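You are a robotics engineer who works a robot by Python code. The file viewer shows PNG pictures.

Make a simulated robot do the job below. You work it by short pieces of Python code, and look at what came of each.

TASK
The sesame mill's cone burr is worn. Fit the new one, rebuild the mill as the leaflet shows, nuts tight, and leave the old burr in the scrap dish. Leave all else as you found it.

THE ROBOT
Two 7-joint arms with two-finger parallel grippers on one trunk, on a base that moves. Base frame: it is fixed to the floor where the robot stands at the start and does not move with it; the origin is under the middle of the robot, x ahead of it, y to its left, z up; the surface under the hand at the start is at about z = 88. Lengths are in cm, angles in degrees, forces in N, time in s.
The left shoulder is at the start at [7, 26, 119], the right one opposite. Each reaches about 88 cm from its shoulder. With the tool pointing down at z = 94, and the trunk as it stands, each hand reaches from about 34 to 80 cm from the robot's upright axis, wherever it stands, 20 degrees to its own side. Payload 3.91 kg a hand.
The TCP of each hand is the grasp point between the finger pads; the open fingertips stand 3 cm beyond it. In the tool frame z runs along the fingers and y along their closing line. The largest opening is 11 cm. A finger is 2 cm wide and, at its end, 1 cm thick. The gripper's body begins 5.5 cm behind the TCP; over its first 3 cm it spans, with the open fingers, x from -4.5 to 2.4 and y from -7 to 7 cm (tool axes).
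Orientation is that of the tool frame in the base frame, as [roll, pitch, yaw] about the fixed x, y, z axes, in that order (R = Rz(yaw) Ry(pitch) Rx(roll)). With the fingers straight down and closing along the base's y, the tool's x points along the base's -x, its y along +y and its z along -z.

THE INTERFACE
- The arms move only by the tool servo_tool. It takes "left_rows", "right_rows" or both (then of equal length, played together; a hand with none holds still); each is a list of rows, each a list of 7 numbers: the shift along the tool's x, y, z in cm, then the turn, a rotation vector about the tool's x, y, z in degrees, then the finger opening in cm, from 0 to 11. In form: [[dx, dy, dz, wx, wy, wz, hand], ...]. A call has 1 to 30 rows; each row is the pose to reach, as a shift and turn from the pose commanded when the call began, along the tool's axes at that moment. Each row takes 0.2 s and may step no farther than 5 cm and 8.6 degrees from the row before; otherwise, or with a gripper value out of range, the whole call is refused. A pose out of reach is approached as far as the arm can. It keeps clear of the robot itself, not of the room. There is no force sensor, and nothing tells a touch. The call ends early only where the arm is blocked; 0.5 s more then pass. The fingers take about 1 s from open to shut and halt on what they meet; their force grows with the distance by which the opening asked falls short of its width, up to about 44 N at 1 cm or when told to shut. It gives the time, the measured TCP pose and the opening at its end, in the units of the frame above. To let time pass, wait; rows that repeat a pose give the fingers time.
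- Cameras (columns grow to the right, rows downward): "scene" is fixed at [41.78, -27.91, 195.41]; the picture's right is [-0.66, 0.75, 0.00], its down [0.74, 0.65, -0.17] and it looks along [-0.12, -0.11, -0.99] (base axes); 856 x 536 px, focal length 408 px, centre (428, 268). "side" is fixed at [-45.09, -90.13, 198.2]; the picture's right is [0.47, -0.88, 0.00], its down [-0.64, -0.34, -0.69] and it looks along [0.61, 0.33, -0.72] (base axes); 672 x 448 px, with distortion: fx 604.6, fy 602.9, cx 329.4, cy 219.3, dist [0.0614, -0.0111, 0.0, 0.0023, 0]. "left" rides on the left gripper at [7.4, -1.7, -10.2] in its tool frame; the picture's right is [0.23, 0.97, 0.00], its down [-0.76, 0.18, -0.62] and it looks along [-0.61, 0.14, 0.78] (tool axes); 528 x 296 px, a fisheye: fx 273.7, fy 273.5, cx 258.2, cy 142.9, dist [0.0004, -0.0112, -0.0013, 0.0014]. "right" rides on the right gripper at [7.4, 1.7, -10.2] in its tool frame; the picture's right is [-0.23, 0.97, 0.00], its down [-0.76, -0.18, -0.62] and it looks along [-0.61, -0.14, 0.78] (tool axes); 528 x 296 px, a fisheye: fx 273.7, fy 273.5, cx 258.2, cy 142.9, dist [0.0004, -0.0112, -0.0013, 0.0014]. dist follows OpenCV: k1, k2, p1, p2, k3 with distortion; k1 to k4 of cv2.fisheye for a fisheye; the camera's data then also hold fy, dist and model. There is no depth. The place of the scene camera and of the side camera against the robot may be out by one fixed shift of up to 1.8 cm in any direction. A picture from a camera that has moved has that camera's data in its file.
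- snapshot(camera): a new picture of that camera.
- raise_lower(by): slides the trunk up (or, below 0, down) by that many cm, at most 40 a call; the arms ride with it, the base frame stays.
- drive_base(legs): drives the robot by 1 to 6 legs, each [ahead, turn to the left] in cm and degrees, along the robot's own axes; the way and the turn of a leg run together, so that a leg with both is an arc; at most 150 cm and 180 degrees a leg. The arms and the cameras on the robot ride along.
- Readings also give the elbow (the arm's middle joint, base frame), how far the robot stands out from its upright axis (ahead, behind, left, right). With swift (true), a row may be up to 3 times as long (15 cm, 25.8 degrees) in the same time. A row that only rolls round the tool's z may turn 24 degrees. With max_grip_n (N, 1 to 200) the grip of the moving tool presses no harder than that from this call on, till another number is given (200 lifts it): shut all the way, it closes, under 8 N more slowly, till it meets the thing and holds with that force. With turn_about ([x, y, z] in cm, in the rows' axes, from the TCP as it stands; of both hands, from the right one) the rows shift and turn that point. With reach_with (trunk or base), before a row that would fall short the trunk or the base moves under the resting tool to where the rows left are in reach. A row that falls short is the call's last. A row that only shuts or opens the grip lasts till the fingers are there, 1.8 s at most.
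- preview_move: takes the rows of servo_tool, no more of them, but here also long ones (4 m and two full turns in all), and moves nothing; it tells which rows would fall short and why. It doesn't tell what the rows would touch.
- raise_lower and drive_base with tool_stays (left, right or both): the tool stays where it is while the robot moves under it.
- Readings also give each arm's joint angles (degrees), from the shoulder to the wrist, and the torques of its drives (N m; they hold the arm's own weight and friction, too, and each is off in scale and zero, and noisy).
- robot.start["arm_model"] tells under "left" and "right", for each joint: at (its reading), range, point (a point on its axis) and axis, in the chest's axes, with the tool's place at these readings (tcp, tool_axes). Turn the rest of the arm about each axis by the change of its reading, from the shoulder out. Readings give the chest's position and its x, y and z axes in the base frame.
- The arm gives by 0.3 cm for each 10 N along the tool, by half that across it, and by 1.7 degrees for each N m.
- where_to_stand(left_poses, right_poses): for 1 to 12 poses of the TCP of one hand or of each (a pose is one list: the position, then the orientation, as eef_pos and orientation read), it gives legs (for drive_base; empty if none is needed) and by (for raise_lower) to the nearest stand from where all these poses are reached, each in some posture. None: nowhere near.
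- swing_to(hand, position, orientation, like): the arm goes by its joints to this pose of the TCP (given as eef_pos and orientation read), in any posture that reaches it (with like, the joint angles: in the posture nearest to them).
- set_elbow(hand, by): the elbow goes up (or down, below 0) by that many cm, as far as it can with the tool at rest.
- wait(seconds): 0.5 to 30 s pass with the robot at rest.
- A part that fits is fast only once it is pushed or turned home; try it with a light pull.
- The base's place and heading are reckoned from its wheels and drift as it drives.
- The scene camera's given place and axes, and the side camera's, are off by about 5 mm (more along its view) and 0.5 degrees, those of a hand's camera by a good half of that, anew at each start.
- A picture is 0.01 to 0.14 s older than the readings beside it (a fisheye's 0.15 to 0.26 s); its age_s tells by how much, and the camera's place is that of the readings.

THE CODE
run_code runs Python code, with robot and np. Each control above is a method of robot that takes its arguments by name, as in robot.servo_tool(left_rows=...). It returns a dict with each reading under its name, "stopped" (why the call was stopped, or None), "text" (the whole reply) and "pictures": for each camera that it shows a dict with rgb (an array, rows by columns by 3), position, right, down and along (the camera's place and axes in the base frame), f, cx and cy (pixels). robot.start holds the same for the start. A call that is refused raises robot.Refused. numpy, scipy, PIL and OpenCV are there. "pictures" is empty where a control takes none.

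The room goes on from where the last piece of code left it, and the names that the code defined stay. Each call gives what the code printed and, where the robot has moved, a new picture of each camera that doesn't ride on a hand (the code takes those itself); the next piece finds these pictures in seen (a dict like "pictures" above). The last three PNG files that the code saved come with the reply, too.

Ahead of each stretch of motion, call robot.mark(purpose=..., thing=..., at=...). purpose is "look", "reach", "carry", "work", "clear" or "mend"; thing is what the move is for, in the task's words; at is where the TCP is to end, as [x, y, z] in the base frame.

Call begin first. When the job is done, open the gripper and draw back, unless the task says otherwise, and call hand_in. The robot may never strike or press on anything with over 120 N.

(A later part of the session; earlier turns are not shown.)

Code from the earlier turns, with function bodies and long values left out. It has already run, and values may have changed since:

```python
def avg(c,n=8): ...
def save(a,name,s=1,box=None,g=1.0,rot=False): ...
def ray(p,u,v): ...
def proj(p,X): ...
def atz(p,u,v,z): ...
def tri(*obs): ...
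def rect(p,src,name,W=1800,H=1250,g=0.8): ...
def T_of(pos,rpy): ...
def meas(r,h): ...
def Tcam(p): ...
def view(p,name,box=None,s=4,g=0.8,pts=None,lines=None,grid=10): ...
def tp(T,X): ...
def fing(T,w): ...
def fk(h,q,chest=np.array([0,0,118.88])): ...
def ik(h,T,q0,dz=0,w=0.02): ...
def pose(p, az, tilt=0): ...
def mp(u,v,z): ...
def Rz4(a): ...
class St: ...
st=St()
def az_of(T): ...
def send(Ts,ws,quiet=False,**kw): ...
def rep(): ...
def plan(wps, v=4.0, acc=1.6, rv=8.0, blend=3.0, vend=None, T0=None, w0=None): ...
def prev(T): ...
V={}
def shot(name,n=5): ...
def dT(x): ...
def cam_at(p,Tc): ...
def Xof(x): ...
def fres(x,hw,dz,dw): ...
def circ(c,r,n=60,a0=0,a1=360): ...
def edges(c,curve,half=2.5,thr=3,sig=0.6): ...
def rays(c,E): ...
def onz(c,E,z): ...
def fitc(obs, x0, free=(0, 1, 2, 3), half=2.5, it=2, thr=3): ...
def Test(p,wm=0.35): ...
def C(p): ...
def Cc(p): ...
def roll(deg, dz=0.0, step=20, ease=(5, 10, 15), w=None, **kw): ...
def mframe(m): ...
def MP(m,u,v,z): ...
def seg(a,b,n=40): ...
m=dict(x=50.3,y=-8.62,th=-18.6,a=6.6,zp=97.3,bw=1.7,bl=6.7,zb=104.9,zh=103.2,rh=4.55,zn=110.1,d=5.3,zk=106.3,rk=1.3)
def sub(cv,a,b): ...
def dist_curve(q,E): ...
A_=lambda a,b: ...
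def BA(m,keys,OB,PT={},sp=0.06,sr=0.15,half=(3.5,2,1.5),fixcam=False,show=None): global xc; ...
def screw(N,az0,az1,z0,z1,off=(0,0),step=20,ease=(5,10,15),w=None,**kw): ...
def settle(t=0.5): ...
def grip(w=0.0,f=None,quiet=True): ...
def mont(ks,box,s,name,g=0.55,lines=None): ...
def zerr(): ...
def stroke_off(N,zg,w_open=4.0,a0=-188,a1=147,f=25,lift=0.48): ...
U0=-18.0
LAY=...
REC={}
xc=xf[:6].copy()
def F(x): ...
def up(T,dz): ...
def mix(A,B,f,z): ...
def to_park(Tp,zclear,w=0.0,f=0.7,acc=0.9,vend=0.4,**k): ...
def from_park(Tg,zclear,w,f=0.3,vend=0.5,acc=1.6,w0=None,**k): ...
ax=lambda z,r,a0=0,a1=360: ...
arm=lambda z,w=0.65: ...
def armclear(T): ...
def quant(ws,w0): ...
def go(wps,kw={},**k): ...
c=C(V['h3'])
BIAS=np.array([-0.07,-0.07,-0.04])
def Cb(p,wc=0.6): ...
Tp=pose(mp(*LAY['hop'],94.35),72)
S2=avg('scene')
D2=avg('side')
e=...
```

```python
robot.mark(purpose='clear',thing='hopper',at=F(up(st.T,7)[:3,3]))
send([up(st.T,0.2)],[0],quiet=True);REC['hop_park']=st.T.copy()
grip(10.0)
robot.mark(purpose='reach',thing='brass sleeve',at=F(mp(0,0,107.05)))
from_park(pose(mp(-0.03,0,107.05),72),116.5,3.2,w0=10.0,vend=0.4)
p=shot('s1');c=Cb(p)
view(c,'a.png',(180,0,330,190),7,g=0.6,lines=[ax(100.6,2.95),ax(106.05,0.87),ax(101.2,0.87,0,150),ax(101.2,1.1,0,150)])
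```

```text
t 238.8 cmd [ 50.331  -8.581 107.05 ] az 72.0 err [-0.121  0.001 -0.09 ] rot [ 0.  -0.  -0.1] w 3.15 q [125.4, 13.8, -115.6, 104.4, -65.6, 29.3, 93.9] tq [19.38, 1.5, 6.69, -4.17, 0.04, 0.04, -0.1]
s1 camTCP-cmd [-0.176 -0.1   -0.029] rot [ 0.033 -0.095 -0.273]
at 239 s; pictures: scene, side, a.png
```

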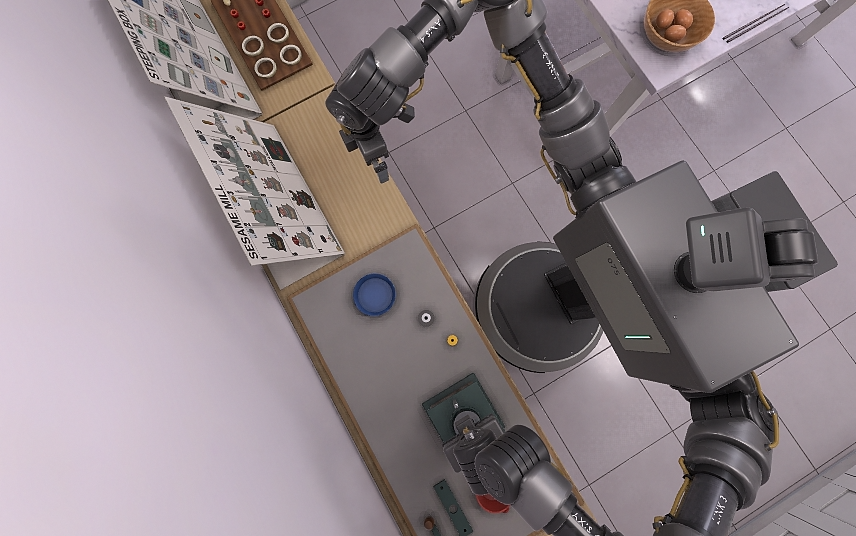

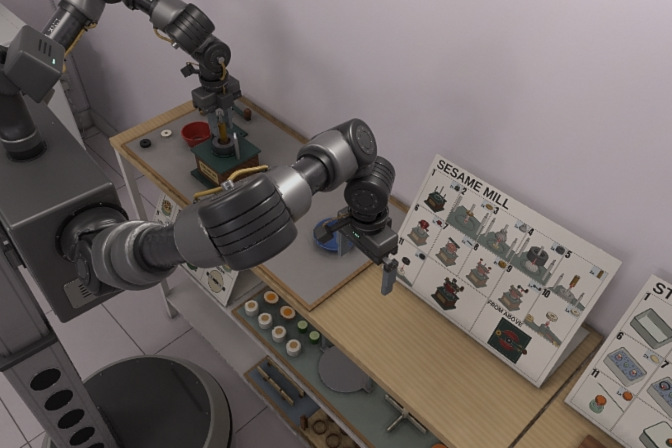

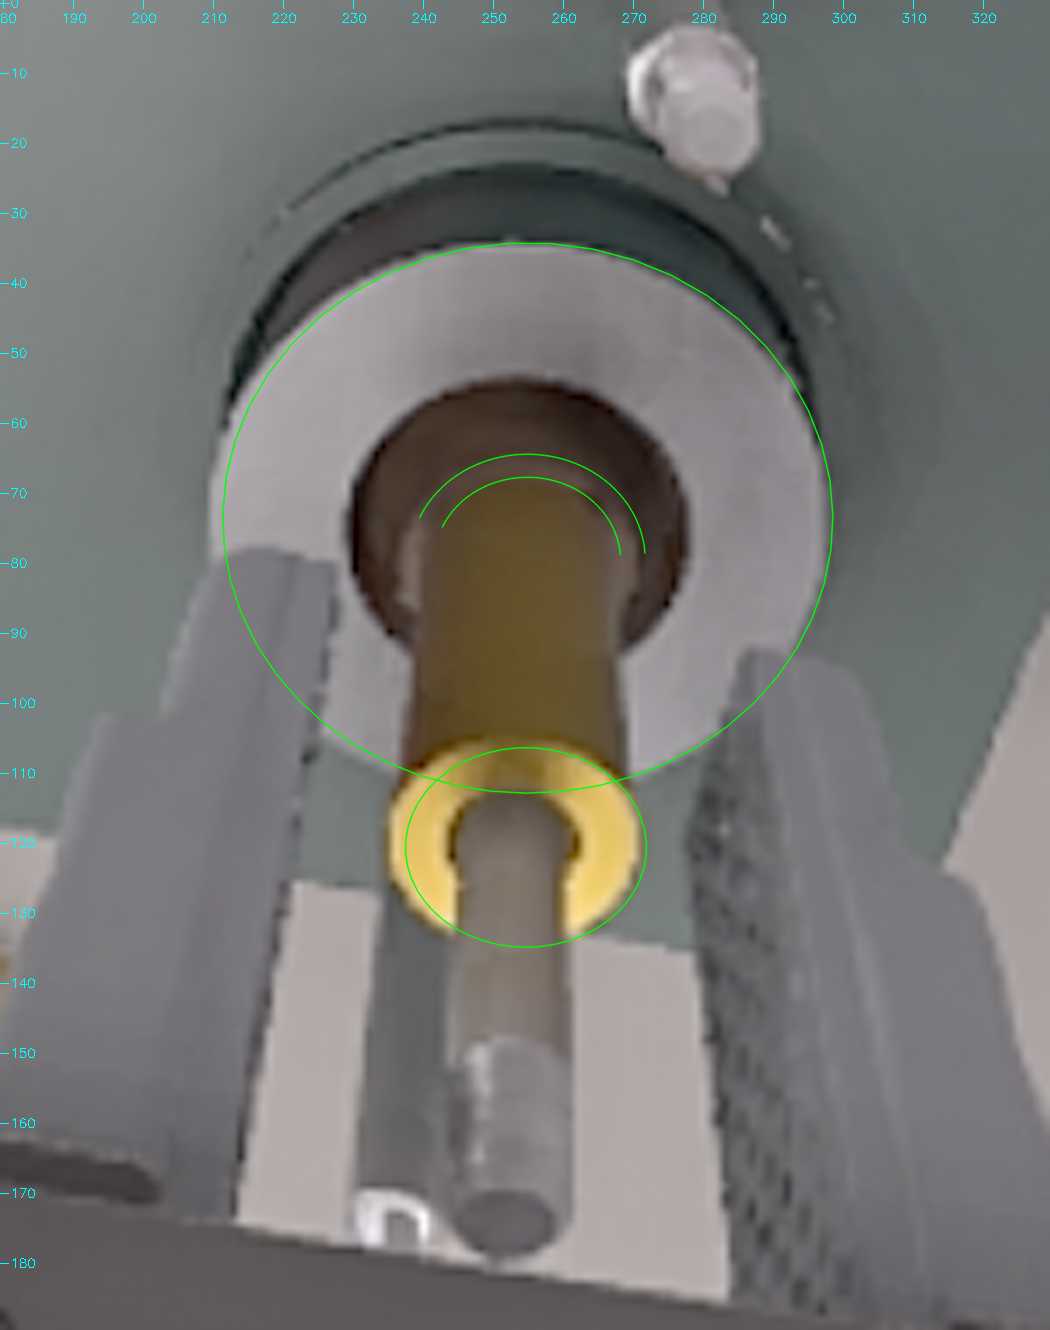

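```python
grip(0,20,False);REC['sleeve_on']=st.T.copy();shot('s2')
Tp=pose(mp(*LAY['sleeve'],94.55),72)
robot.mark(purpose='carry',thing='brass sleeve',at=F(Tp[:3,3]))
go([(up(st.T,9.3),0)],v=1.6,acc=0.4,vend=0.5)
p=shot('s3');mont(['s2','s3'],(190,0,320,190),6,'a.png',g=0.6)
D2=avg('side');view(D2,'c.png',(170,85,275,175),11,g=0.65)
```

```text
t 240.1 cmd [ 50.331  -8.581 107.05 ] az 72.0 err [-0.081 -0.009 -0.11 ] rot [ 0.1 -0.  -0.1] w 1.73 q [125.3, 13.8, -115.6, 104.3, -65.7, 29.3, 93.7] tq [18.59, 0.55, 6.63, -3.95, 0.07, -0.04, -0.13]
s2 camTCP-cmd [-0.134 -0.115 -0.052] rot [ 0.088 -0.082 -0.278]
t 242.4 cmd [ 50.331  -8.581 116.35 ] az 72.0 err [-0.071 -0.189 -0.17 ] rot [ 0.1  0.1 -0.1] w 1.73 q [136.2, 12.0, -116.8, 97.9, -68.4, 42.6, 87.9] tq [18.23, 2.14, 5.54, -5.16, 0.14, -0.06, -0.17]
s3 camTCP-cmd [-0.225 -0.033  0.005] rot [ 0.124  0.091 -0.252]
at 242 s; pictures: scene, side, a.png, c.png
```

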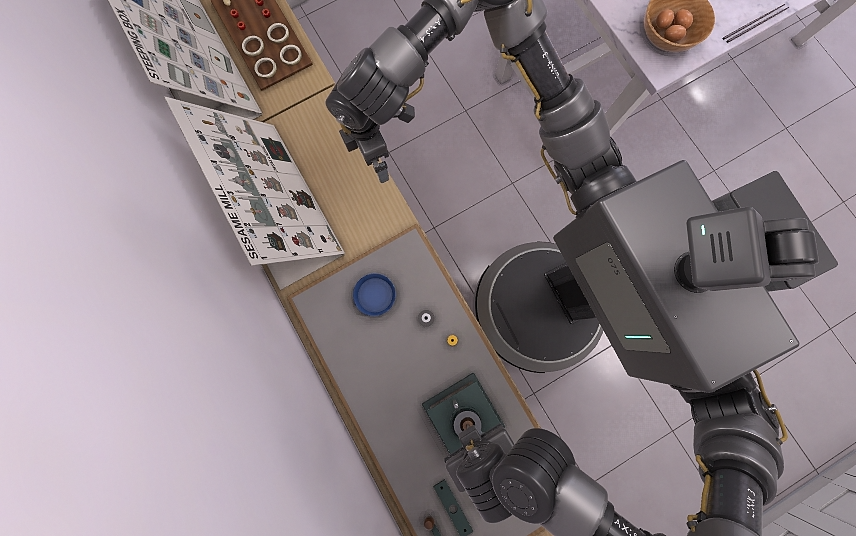

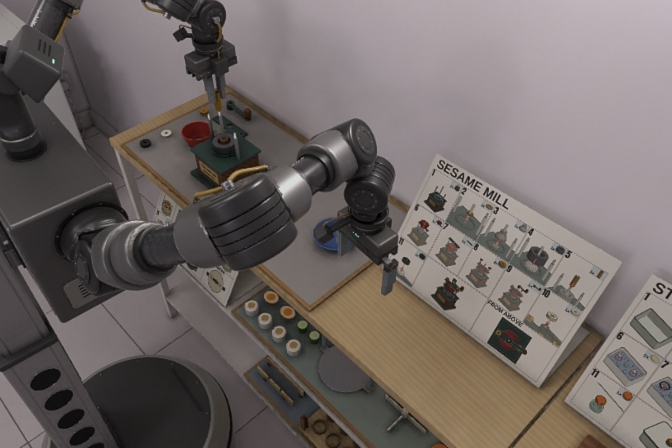

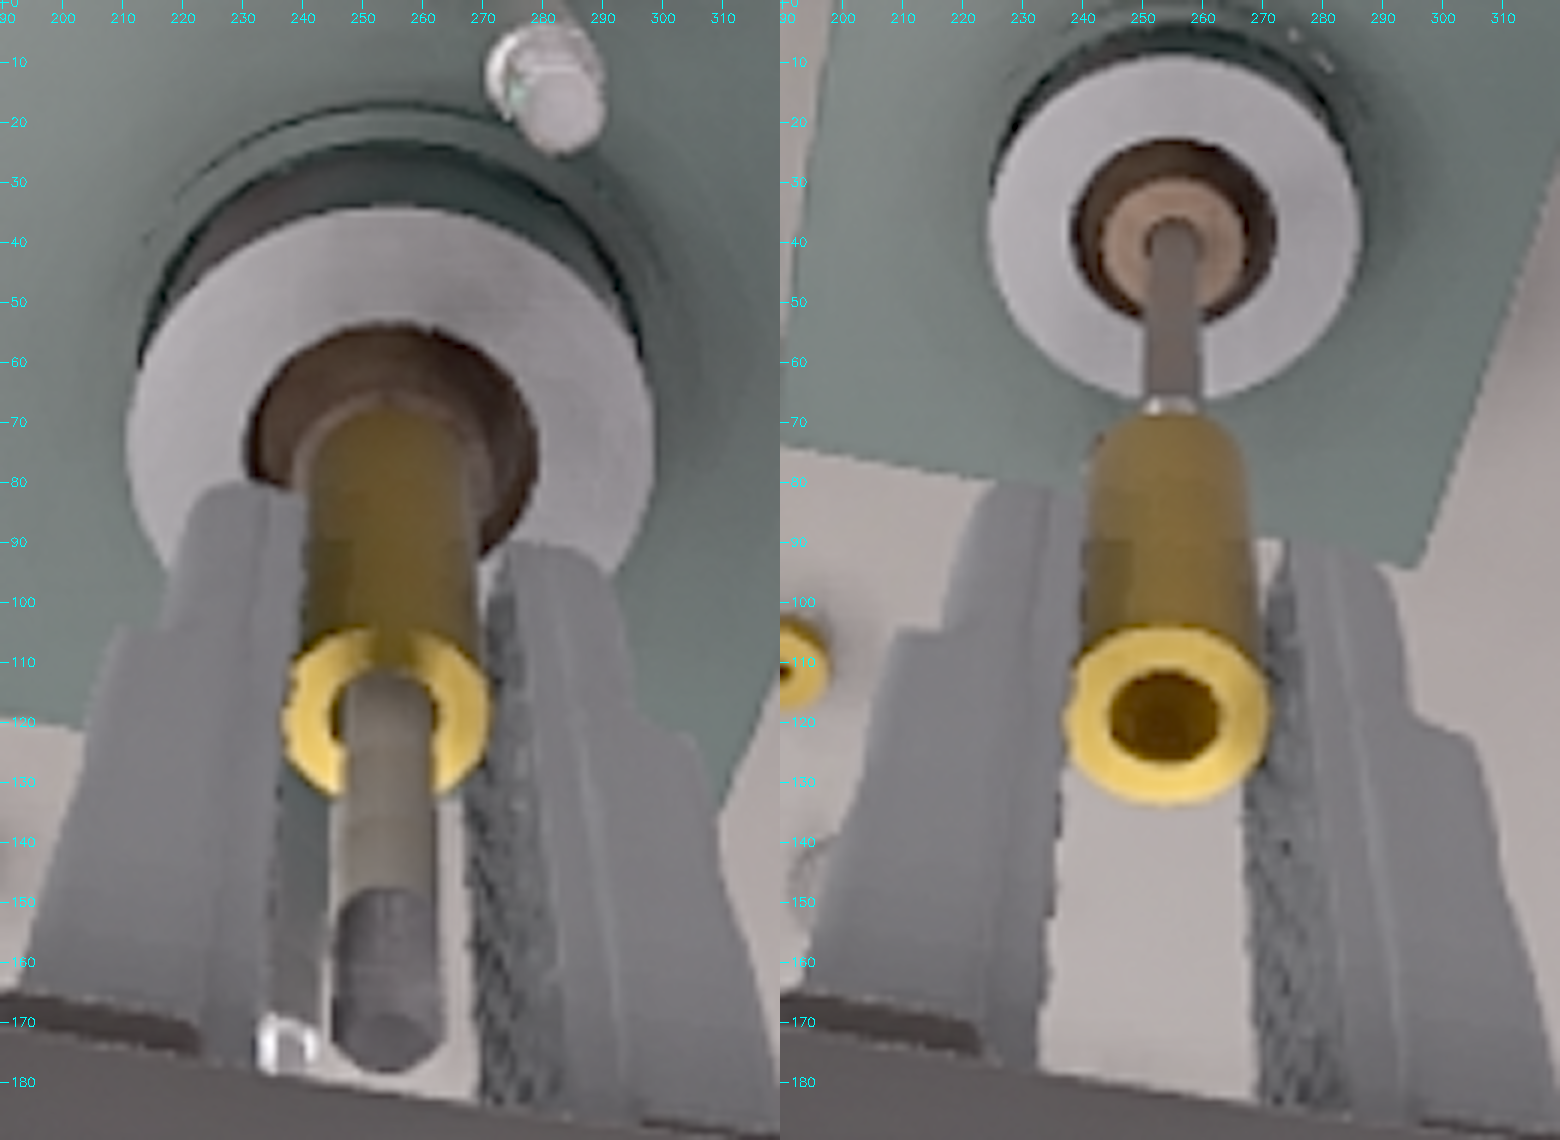

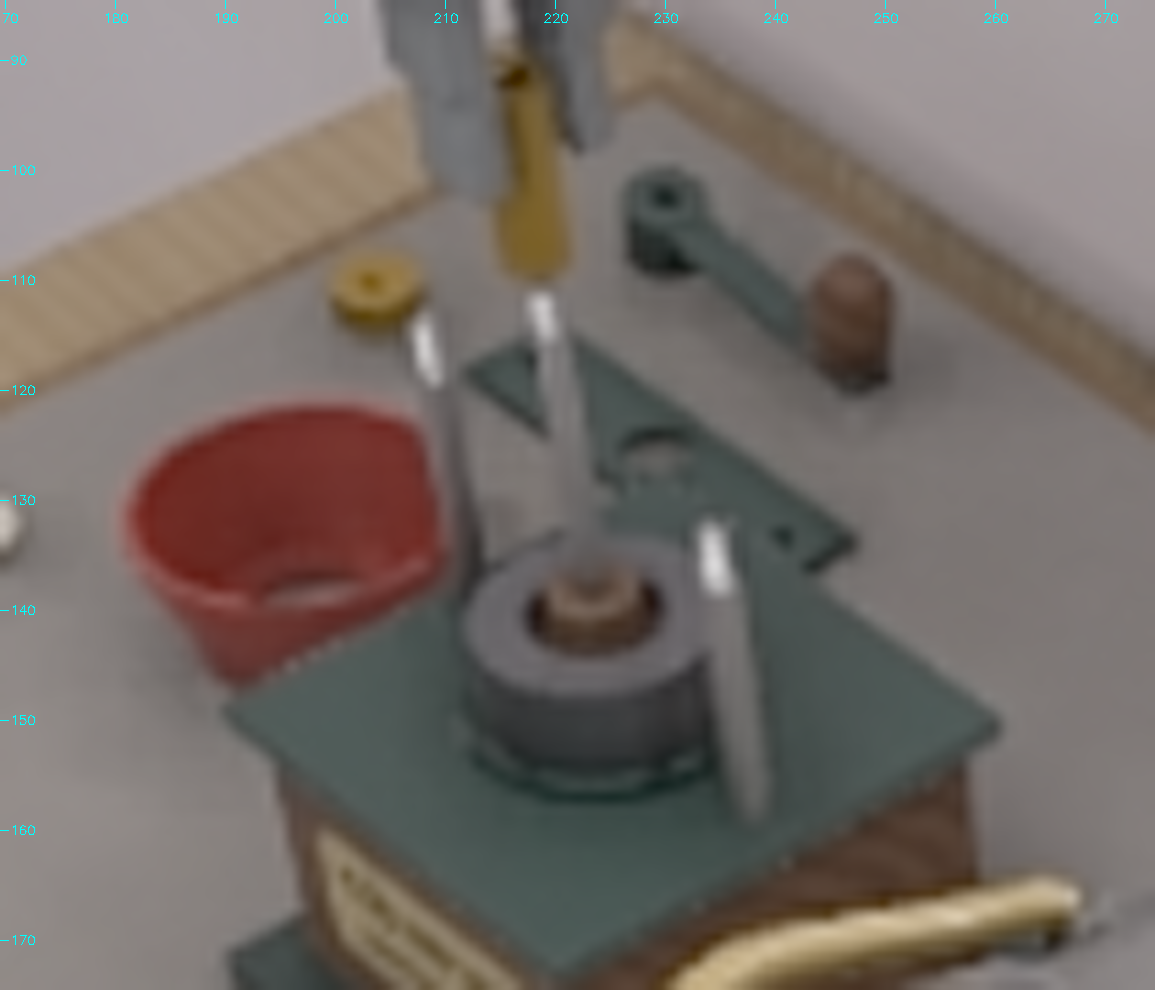

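```python
Tp=pose(mp(*LAY['sleeve'],94.25),72)
to_park(Tp,118.5,vend=0.25)
print(zerr());p=shot('s4');mont(['s3','s4'],(200,40,310,150),7,'a.png',g=0.6)
S2=avg('scene');view(S2,'b.png',(425,385,505,465),13,g=0.65)
```

```text
t 247.0 cmd [63.292 16.649 94.25 ] az 72.0 err [ 0.018 -0.109  0.12 ] rot [-0.199  0.3   -0.199] w 1.73 q [113.8, 46.7, -126.8, 99.6, -68.9, 12.4, 54.7] tq [16.12, -4.87, 6.98, -1.47, 0.42, 0.25, -0.09]
0.22828614308902218
s4 camTCP-cmd [-0.111 -0.058  0.237] rot [-0.093  0.364 -0.272]
at 247 s; pictures: scene, side, a.png, b.png
```

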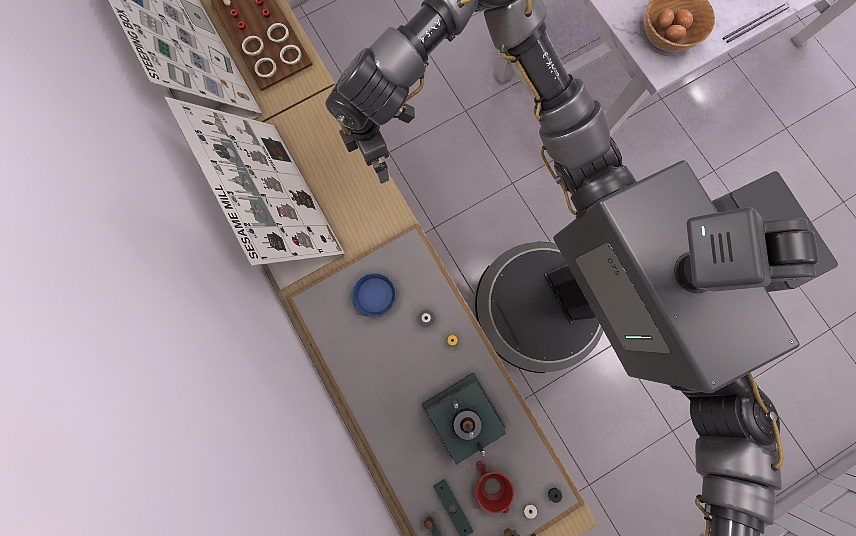

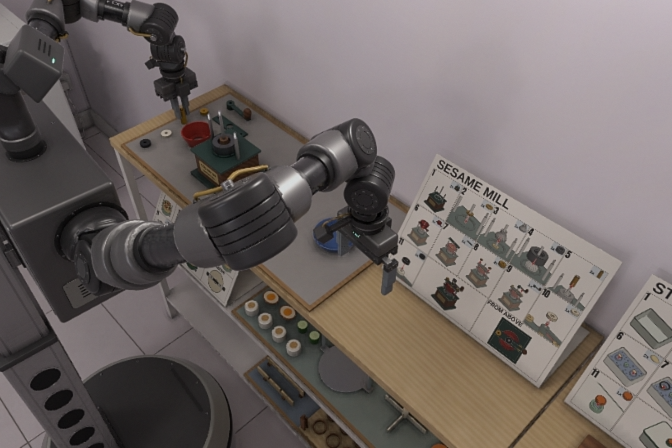

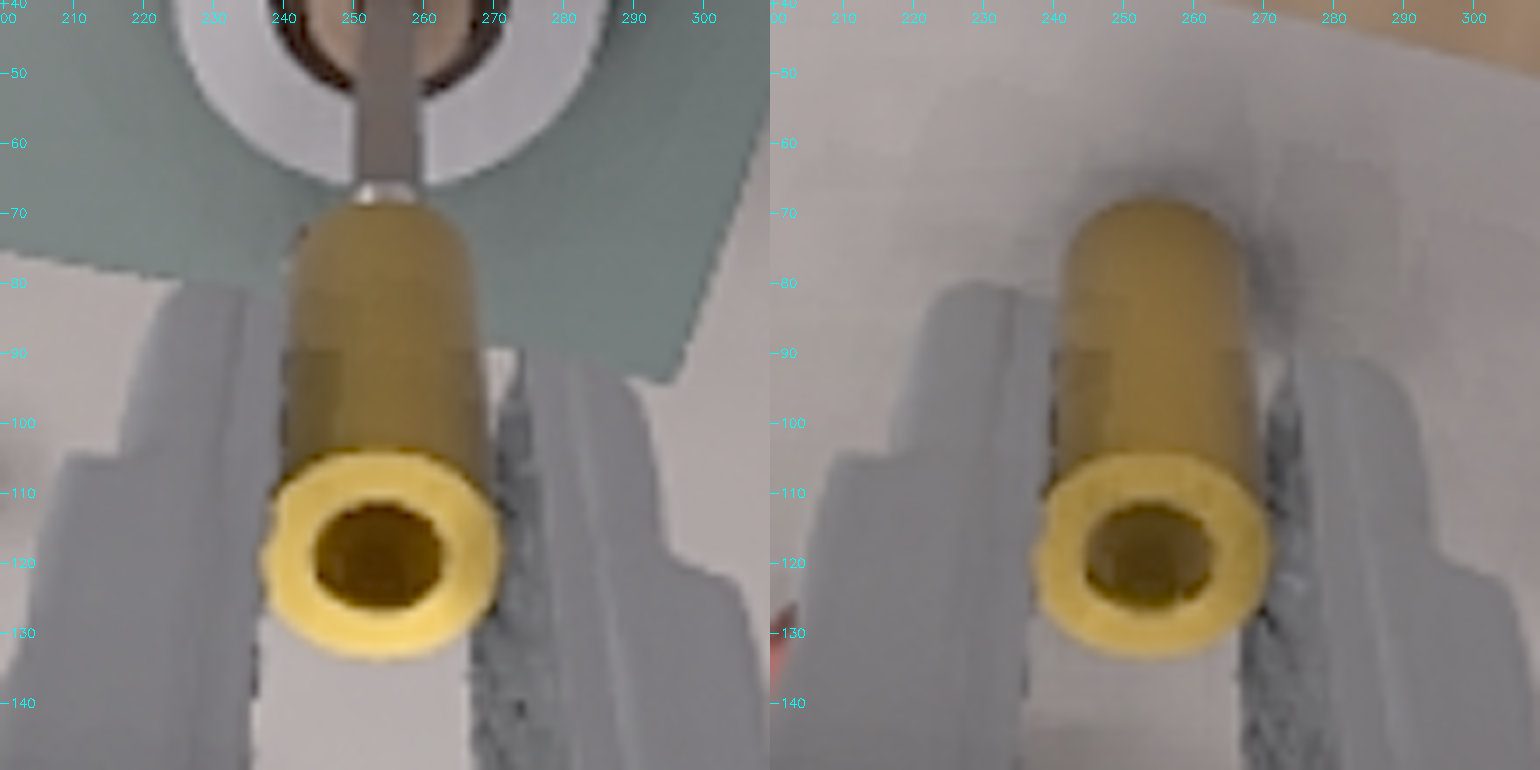

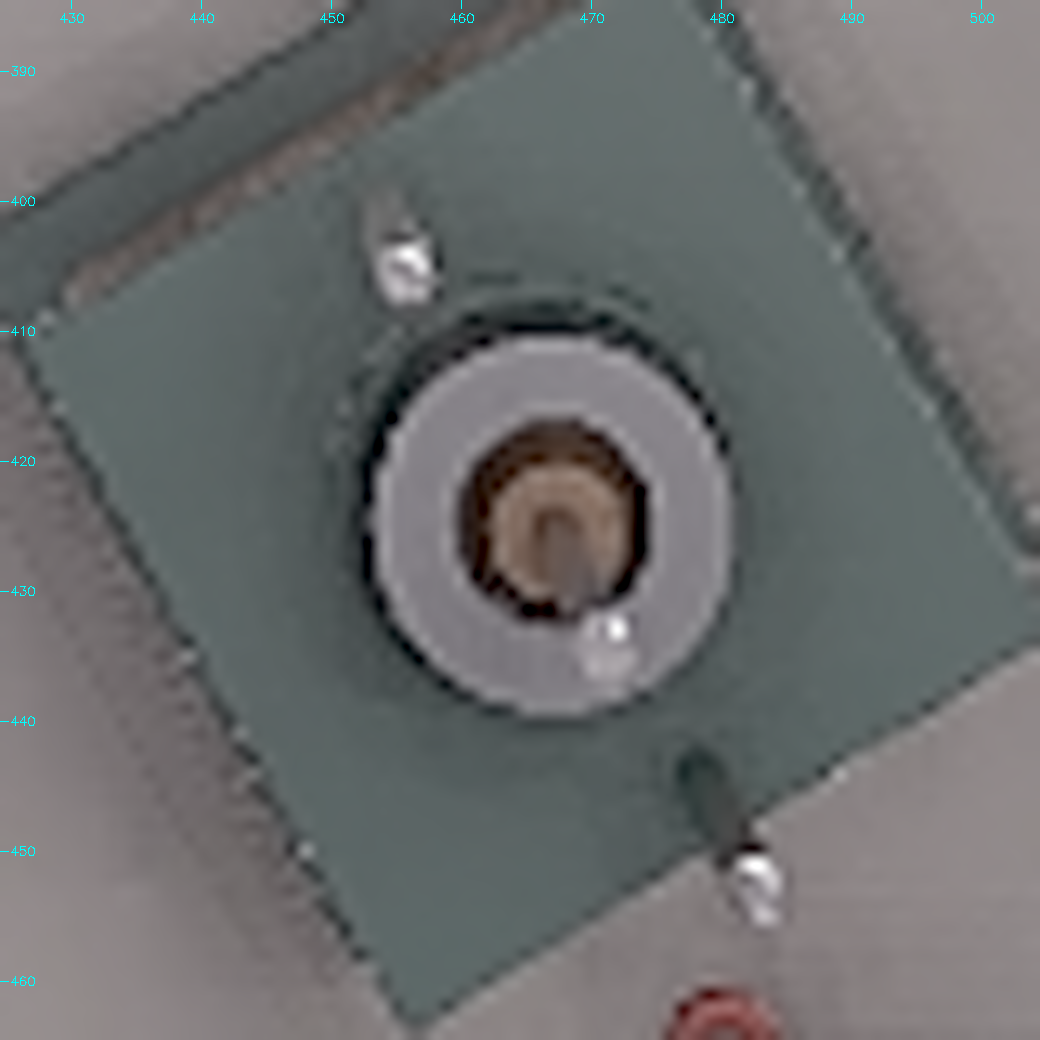

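```python
c0=cam_at(V['n1'],Xof(xc))
def onx(u,v,x=0.97):
    d=ray(c0,u,v);return c0['position']+d*(x-c0['position'][0])/d[0]
view(V['s1'],'a.png',(160,65,240,180),9,g=0.7);view(V['s1'],'b.png',(270,80,350,195),9,g=0.7)
for u,v in [(227.5,80),(218,77.7),(210.5,80),(203.5,95),(202,101.5),(193,102),(185,128),(178,150),(286.5,92),(298,94),(304,102),(309,121),(318,126),(322,140),(329,162)]: print((u,v),onx(u,v))
def gpose(G,az,t,zt):
    T=pose([0,0,0],az,t);T[:3,3]=np.array(G)-zt*T[:3,2];return T
def chk(T):
    q,e,el=ik('left',Rz4(22.7)@T,np.array([110,0,-115,100,-65,0,0.]),0);return q.round(0),round(e,2)
for n,T in [('ring',gpose(mp(0,0,99.85),U0,50,2.2)),('ringhi',gpose(mp(0,0,116),U0,50,2.2)),('ringpark',gpose(mp(-7.5,18,90.9),U0,50,2.2)),('ringparkR',gpose(mp(3,-17,90.9),-50,50,2.2)),('cone30',gpose(mp(0,0,101),U0,30,2.7)),('cone30hi',gpose(mp(0,0,117),U0,30,2.7)),('dish30',gpose([42.2,-44.3,92.3],-65,30,2.7)),('dish45',gpose([42.2,-44.3,92.3],-65,45,2.7)),('new30',gpose([38.2,-31.5,91.7],-55,30,2.7))]:
    print(n,chk(T),prev(T)[:200])
```

```text
(227.5, 80) [ 0.97  -1.686  2.982]
(218, 77.7) [ 0.97  -2.221  3.051]
(210.5, 80) [ 0.97  -2.575  2.612]
(203.5, 95) [ 0.97  -2.673  0.902]
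(202, 101.5) [ 0.97  -2.644  0.288]
(193, 102) [ 0.97  -3.034  0.11 ]
(185, 128) [ 0.97  -2.977 -1.908]
(178, 150) [ 0.97 -2.96 -3.25]
(286.5, 92) [0.97  1.636 2.962]
(298, 94) [0.97  2.322 3.028]
(304, 102) [0.97  2.554 2.218]
(309, 121) [0.97  2.526 0.366]
(318, 126) [0.97  2.945 0.081]
(322, 140) [ 0.97   2.925 -1.02 ]
(329, 162) [ 0.97   2.945 -2.478]
ring (array([ 127.,  -13., -132.,  138.,  -74.,  -34.,   64.]), np.float64(0.0)) every row is in reach
ringhi (array([ 147.,    6., -115.,  135.,  -70.,   -9.,   39.]), np.float64(0.0)) every row is in reach
ringpark (array([  96.,   48., -147.,  144.,    1.,  -84.,  -54.]), np.float64(5.14)) left hand would fall short: row 1 (row 1: joint 3, 4 at its end (1 is at the shoulder); short by 6.1 cm and 35.0 degrees; the last pose is in reach with the trunk moved by 10.0 cm; with reach_with the
ringparkR (array([  97.,    2., -114.,  112.,  -54.,  -52.,  -14.]), np.float64(0.0)) every row is in reach
cone30 (array([ 127.,    8., -118.,  129.,  -66.,  -10.,   31.]), np.float64(0.0)) every row is in reach
cone30hi (array([ 144.,   14., -110.,  120.,  -69.,   14.,   18.]), np.float64(0.0)) every row is in reach
dish30 (array([ 86., -23., -85.,  56., -67., -23., -60.]), np.float64(0.06)) every row is in reach
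dish45 (array([  96.,  -18., -109.,   78.,  -43.,  -26.,  -40.]), np.float64(0.0)) every row is in reach
new30 (array([ 105.,  -15., -109.,  101.,  -61.,  -19.,   -7.]), np.float64(0.0)) every row is in reach
at 247 s; pictures: scene, side, a.png, b.png
```

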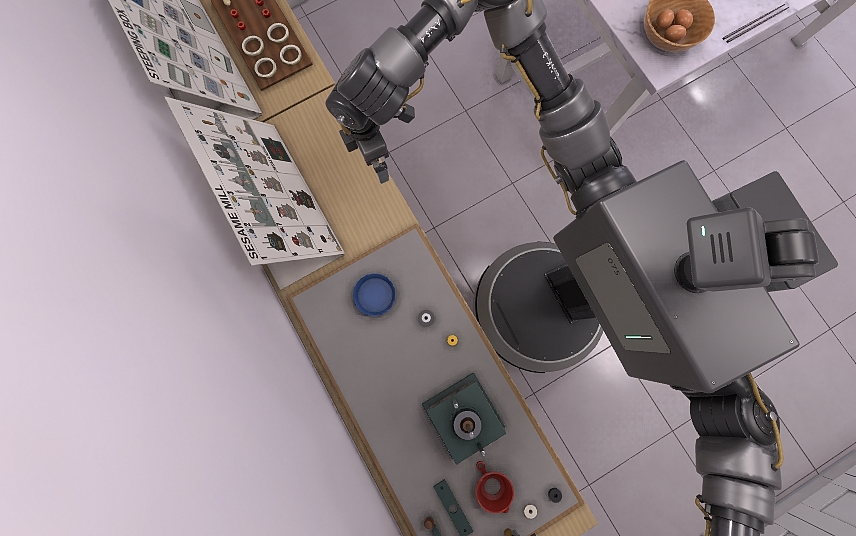

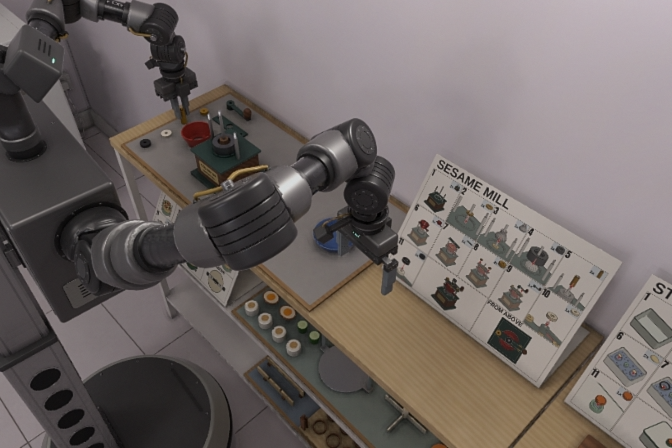

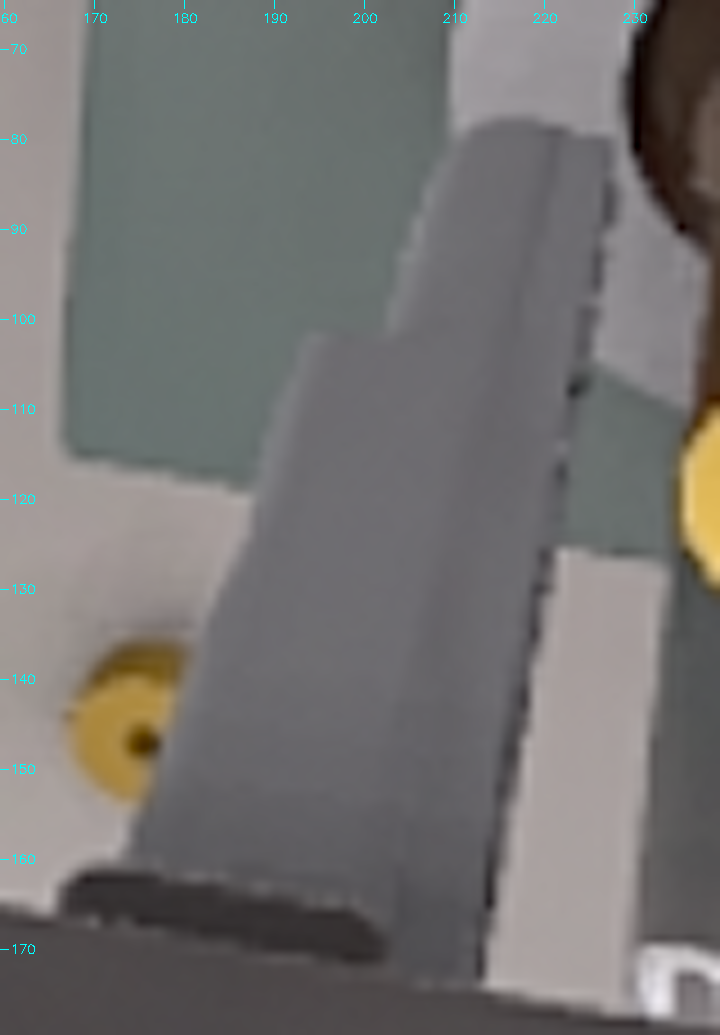

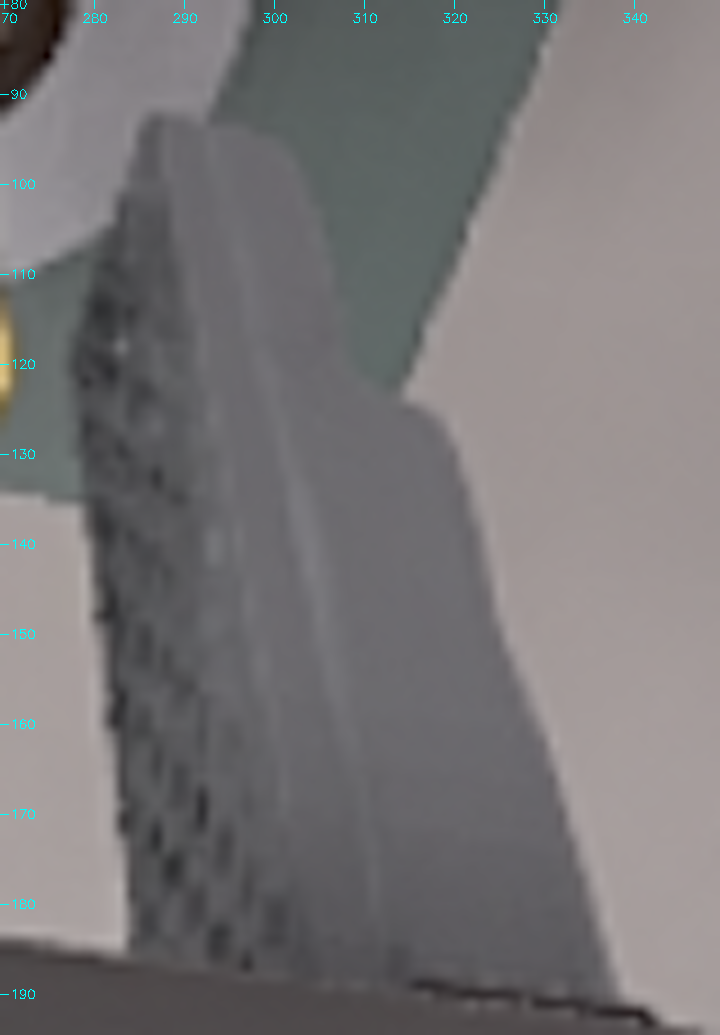

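```python
LAY['ring']=(3,-17.5)
Tring=gpose(mp(-0.03,0,99.75),U0,35,2.2)
Tringp=gpose(mp(*LAY['ring'],90.8),U0,35,2.2)
for T in (Tring,up(Tring,16),Tringp): print(chk(T),prev(T)[:150],armclear(T)[2])
robot.mark(purpose='clear',thing='brass sleeve',at=F(up(st.T,7)[:3,3]))
send([up(st.T,0.2)],[0],quiet=True);REC['sleeve_park']=st.T.copy()
grip(3.4);settle();shot('s5')
robot.mark(purpose='reach',thing='ring burr',at=F(Tring[:3,3]))
T0=st.T.copy()
go([(up(T0,8),3.4),(pose(mp(0,18,113),40,12),5),(gpose(mp(-5,3,113),U0,33,2.2),6.9),(gpose(mp(-1.5,0,109.5),U0,35,2.2),6.9),(up(Tring,4.5),6.9)],blend=2.5,vend=0.4)
p=shot('i1');c=Cb(p)
post=lambda s:[seg(MP(m,0,s*m['d'],97.8),MP(m,0,s*m['d'],106.3))]
view(c,'a.png',(130,0,390,190),5.5,g=0.6,lines=[ax(100.6,2.95),ax(101.4,1.1)]+post(1)+post(-1))
mont(['s4','s5'],(200,40,310,150),7,'b.png',g=0.6)
```

```text
(array([ 125.,    4., -122.,  132.,  -67.,  -19.,   37.]), np.float64(0.0)) every row is in reach 9.4
(array([ 144.,   13., -111.,  125.,  -69.,    6.,   23.]), np.float64(0.0)) every row is in reach 20.7
(array([ 107.,  -18., -118.,   94.,  -71.,  -18.,   27.]), np.float64(0.0)) every row is in reach 12.7
s5 camTCP-cmd [ 0.049 -0.128  0.025] rot [-0.123  0.143 -0.244]
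t 253.5 cmd [ 49.131  -8.191 106.052] az -18.0 err [ 0.119 -0.029 -0.132] rot [0.243 0.    0.082] w 6.94 q [132.1, 5.8, -120.3, 131.4, -65.0, -11.9, 34.5] tq [16.01, 2.62, 4.37, -3.53, -0.56, -0.56, -0.18]
i1 camTCP-cmd [-0.113 -0.012 -0.079] rot [0.298 0.017 0.006]
at 253 s; pictures: scene, side, a.png, b.png
```

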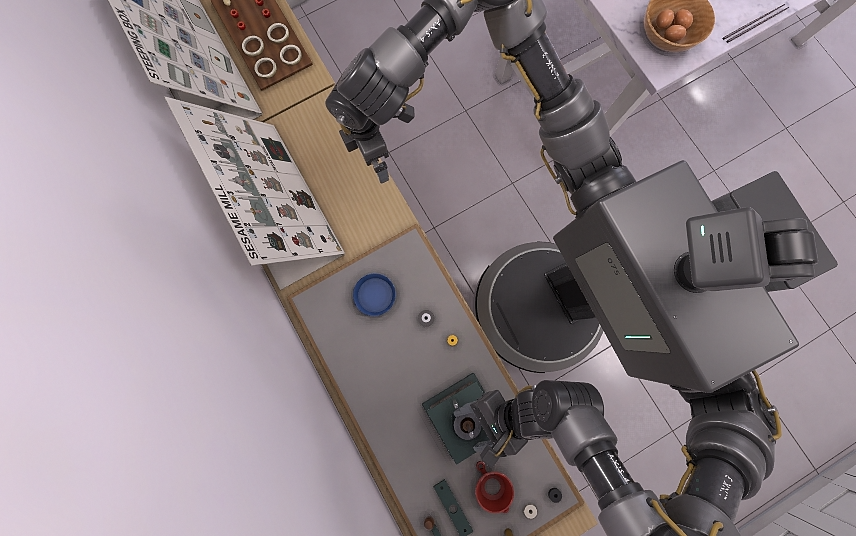

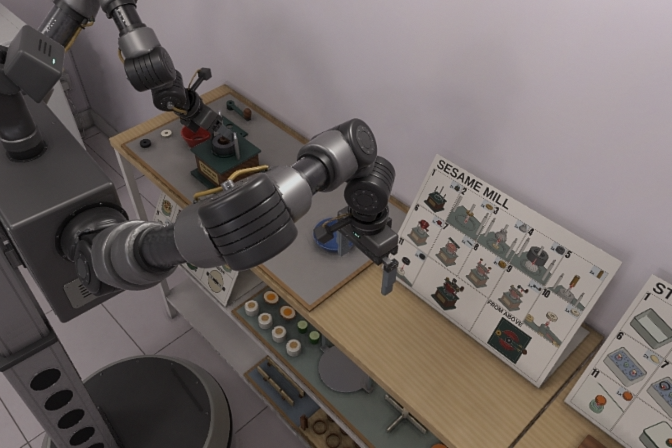

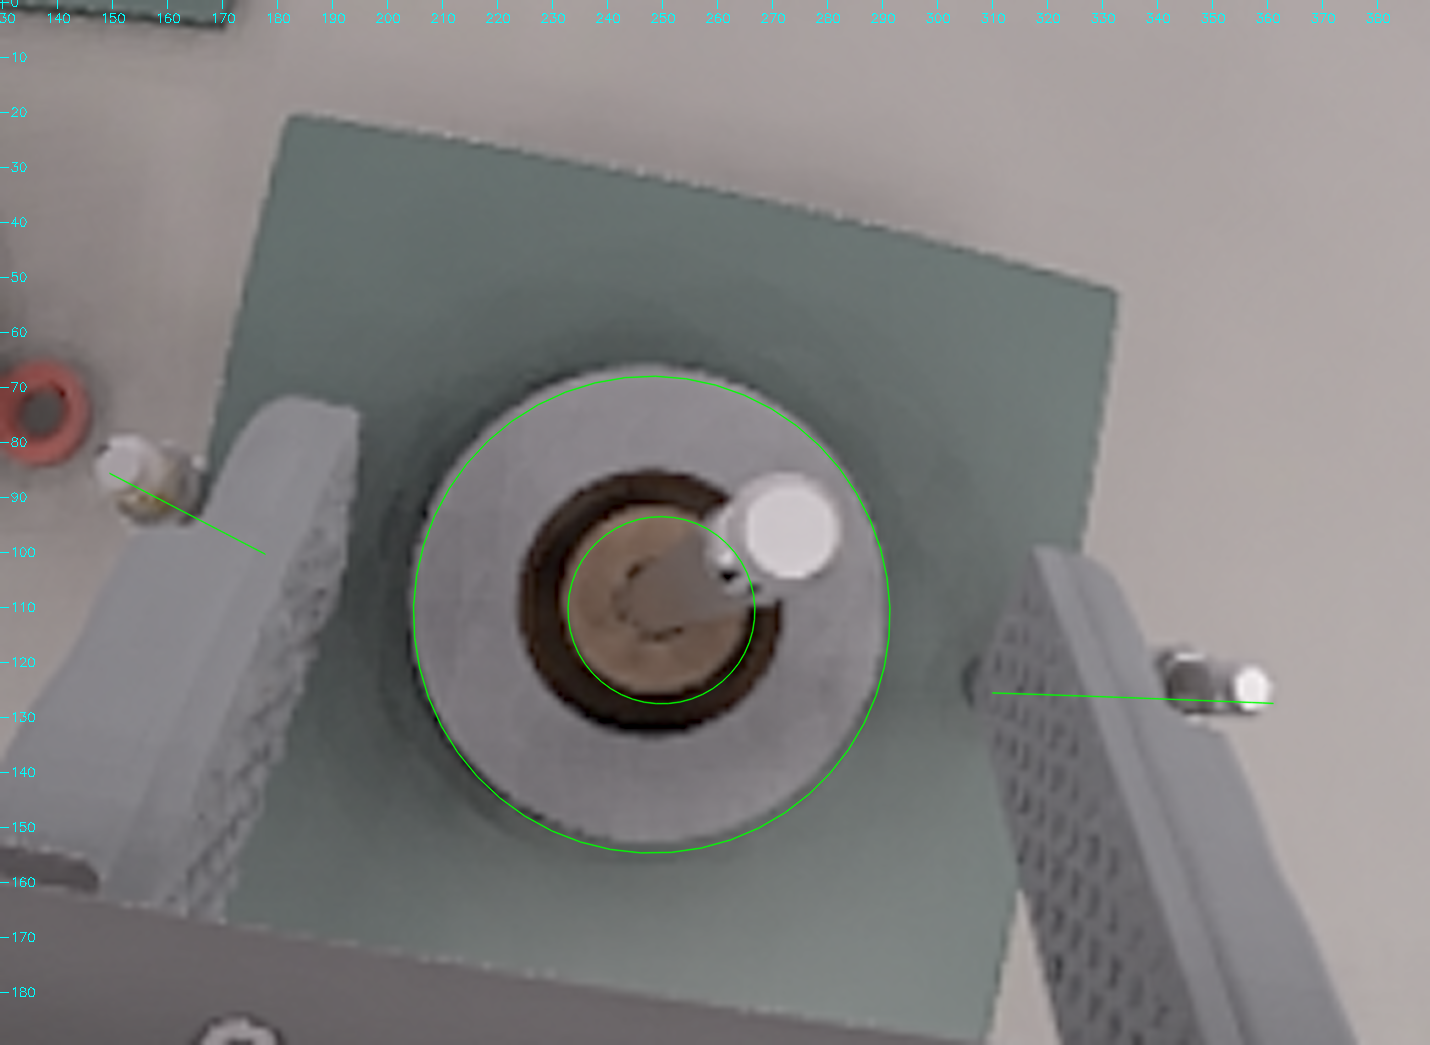

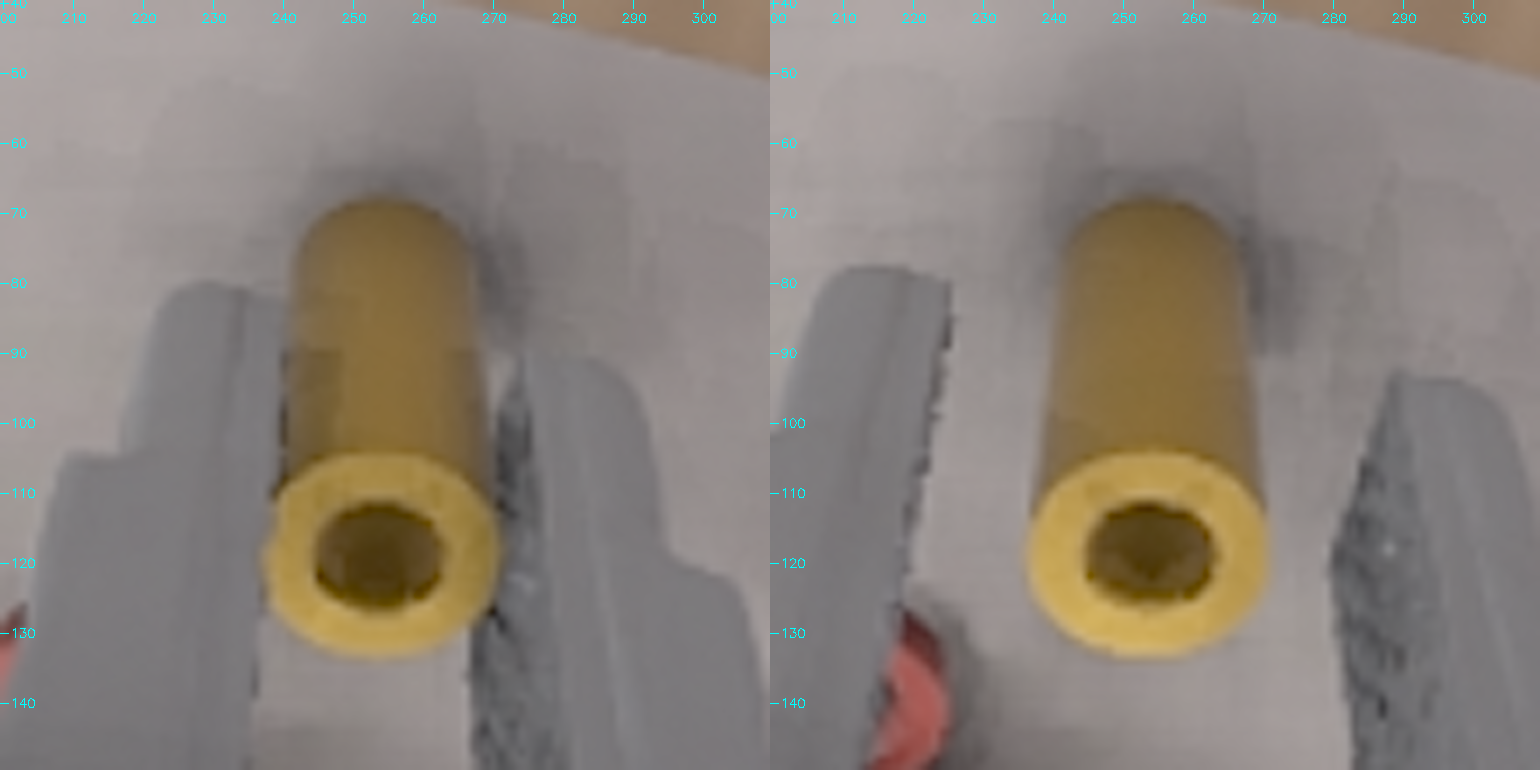

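```python
Tring=gpose(mp(0.03,0,99.78),U0,35,2.2)
go([(Tring,6.9)],acc=0.8,vend=0.35)
grip(0,35,False);REC['ring_on']=st.T.copy()
p=shot('i2');c=Cb(p)
view(c,'a.png',(130,0,390,190),5.5,g=0.6,lines=[ax(100.6,2.95),ax(101.4,1.1)])
D2=avg('side');view(D2,'c.png',(170,70,275,175),10,g=0.65)
```

```text
t 255.3 cmd [ 49.188  -8.209 101.582] az -18.0 err [ 0.092 -0.031 -0.172] rot [0.243 0.    0.082] w 6.94 q [126.3, 3.0, -123.8, 131.3, -64.9, -18.9, 37.2] tq [16.6, 2.28, 4.33, -2.92, -0.64, -0.54, -0.14]
t 256.2 cmd [ 49.188  -8.209 101.582] az -18.0 err [ 0.102 -0.071 -0.192] rot [0.243 0.    0.082] w 6.0 q [126.3, 3.0, -123.8, 131.2, -64.9, -18.8, 37.2] tq [17.89, 2.85, 5.06, -2.83, -0.75, -0.58, -0.21]
i2 camTCP-cmd [-0.174 -0.009 -0.021] rot [ 0.294 -0.009  0.109]
at 256 s; pictures: scene, side, a.png, c.png
```

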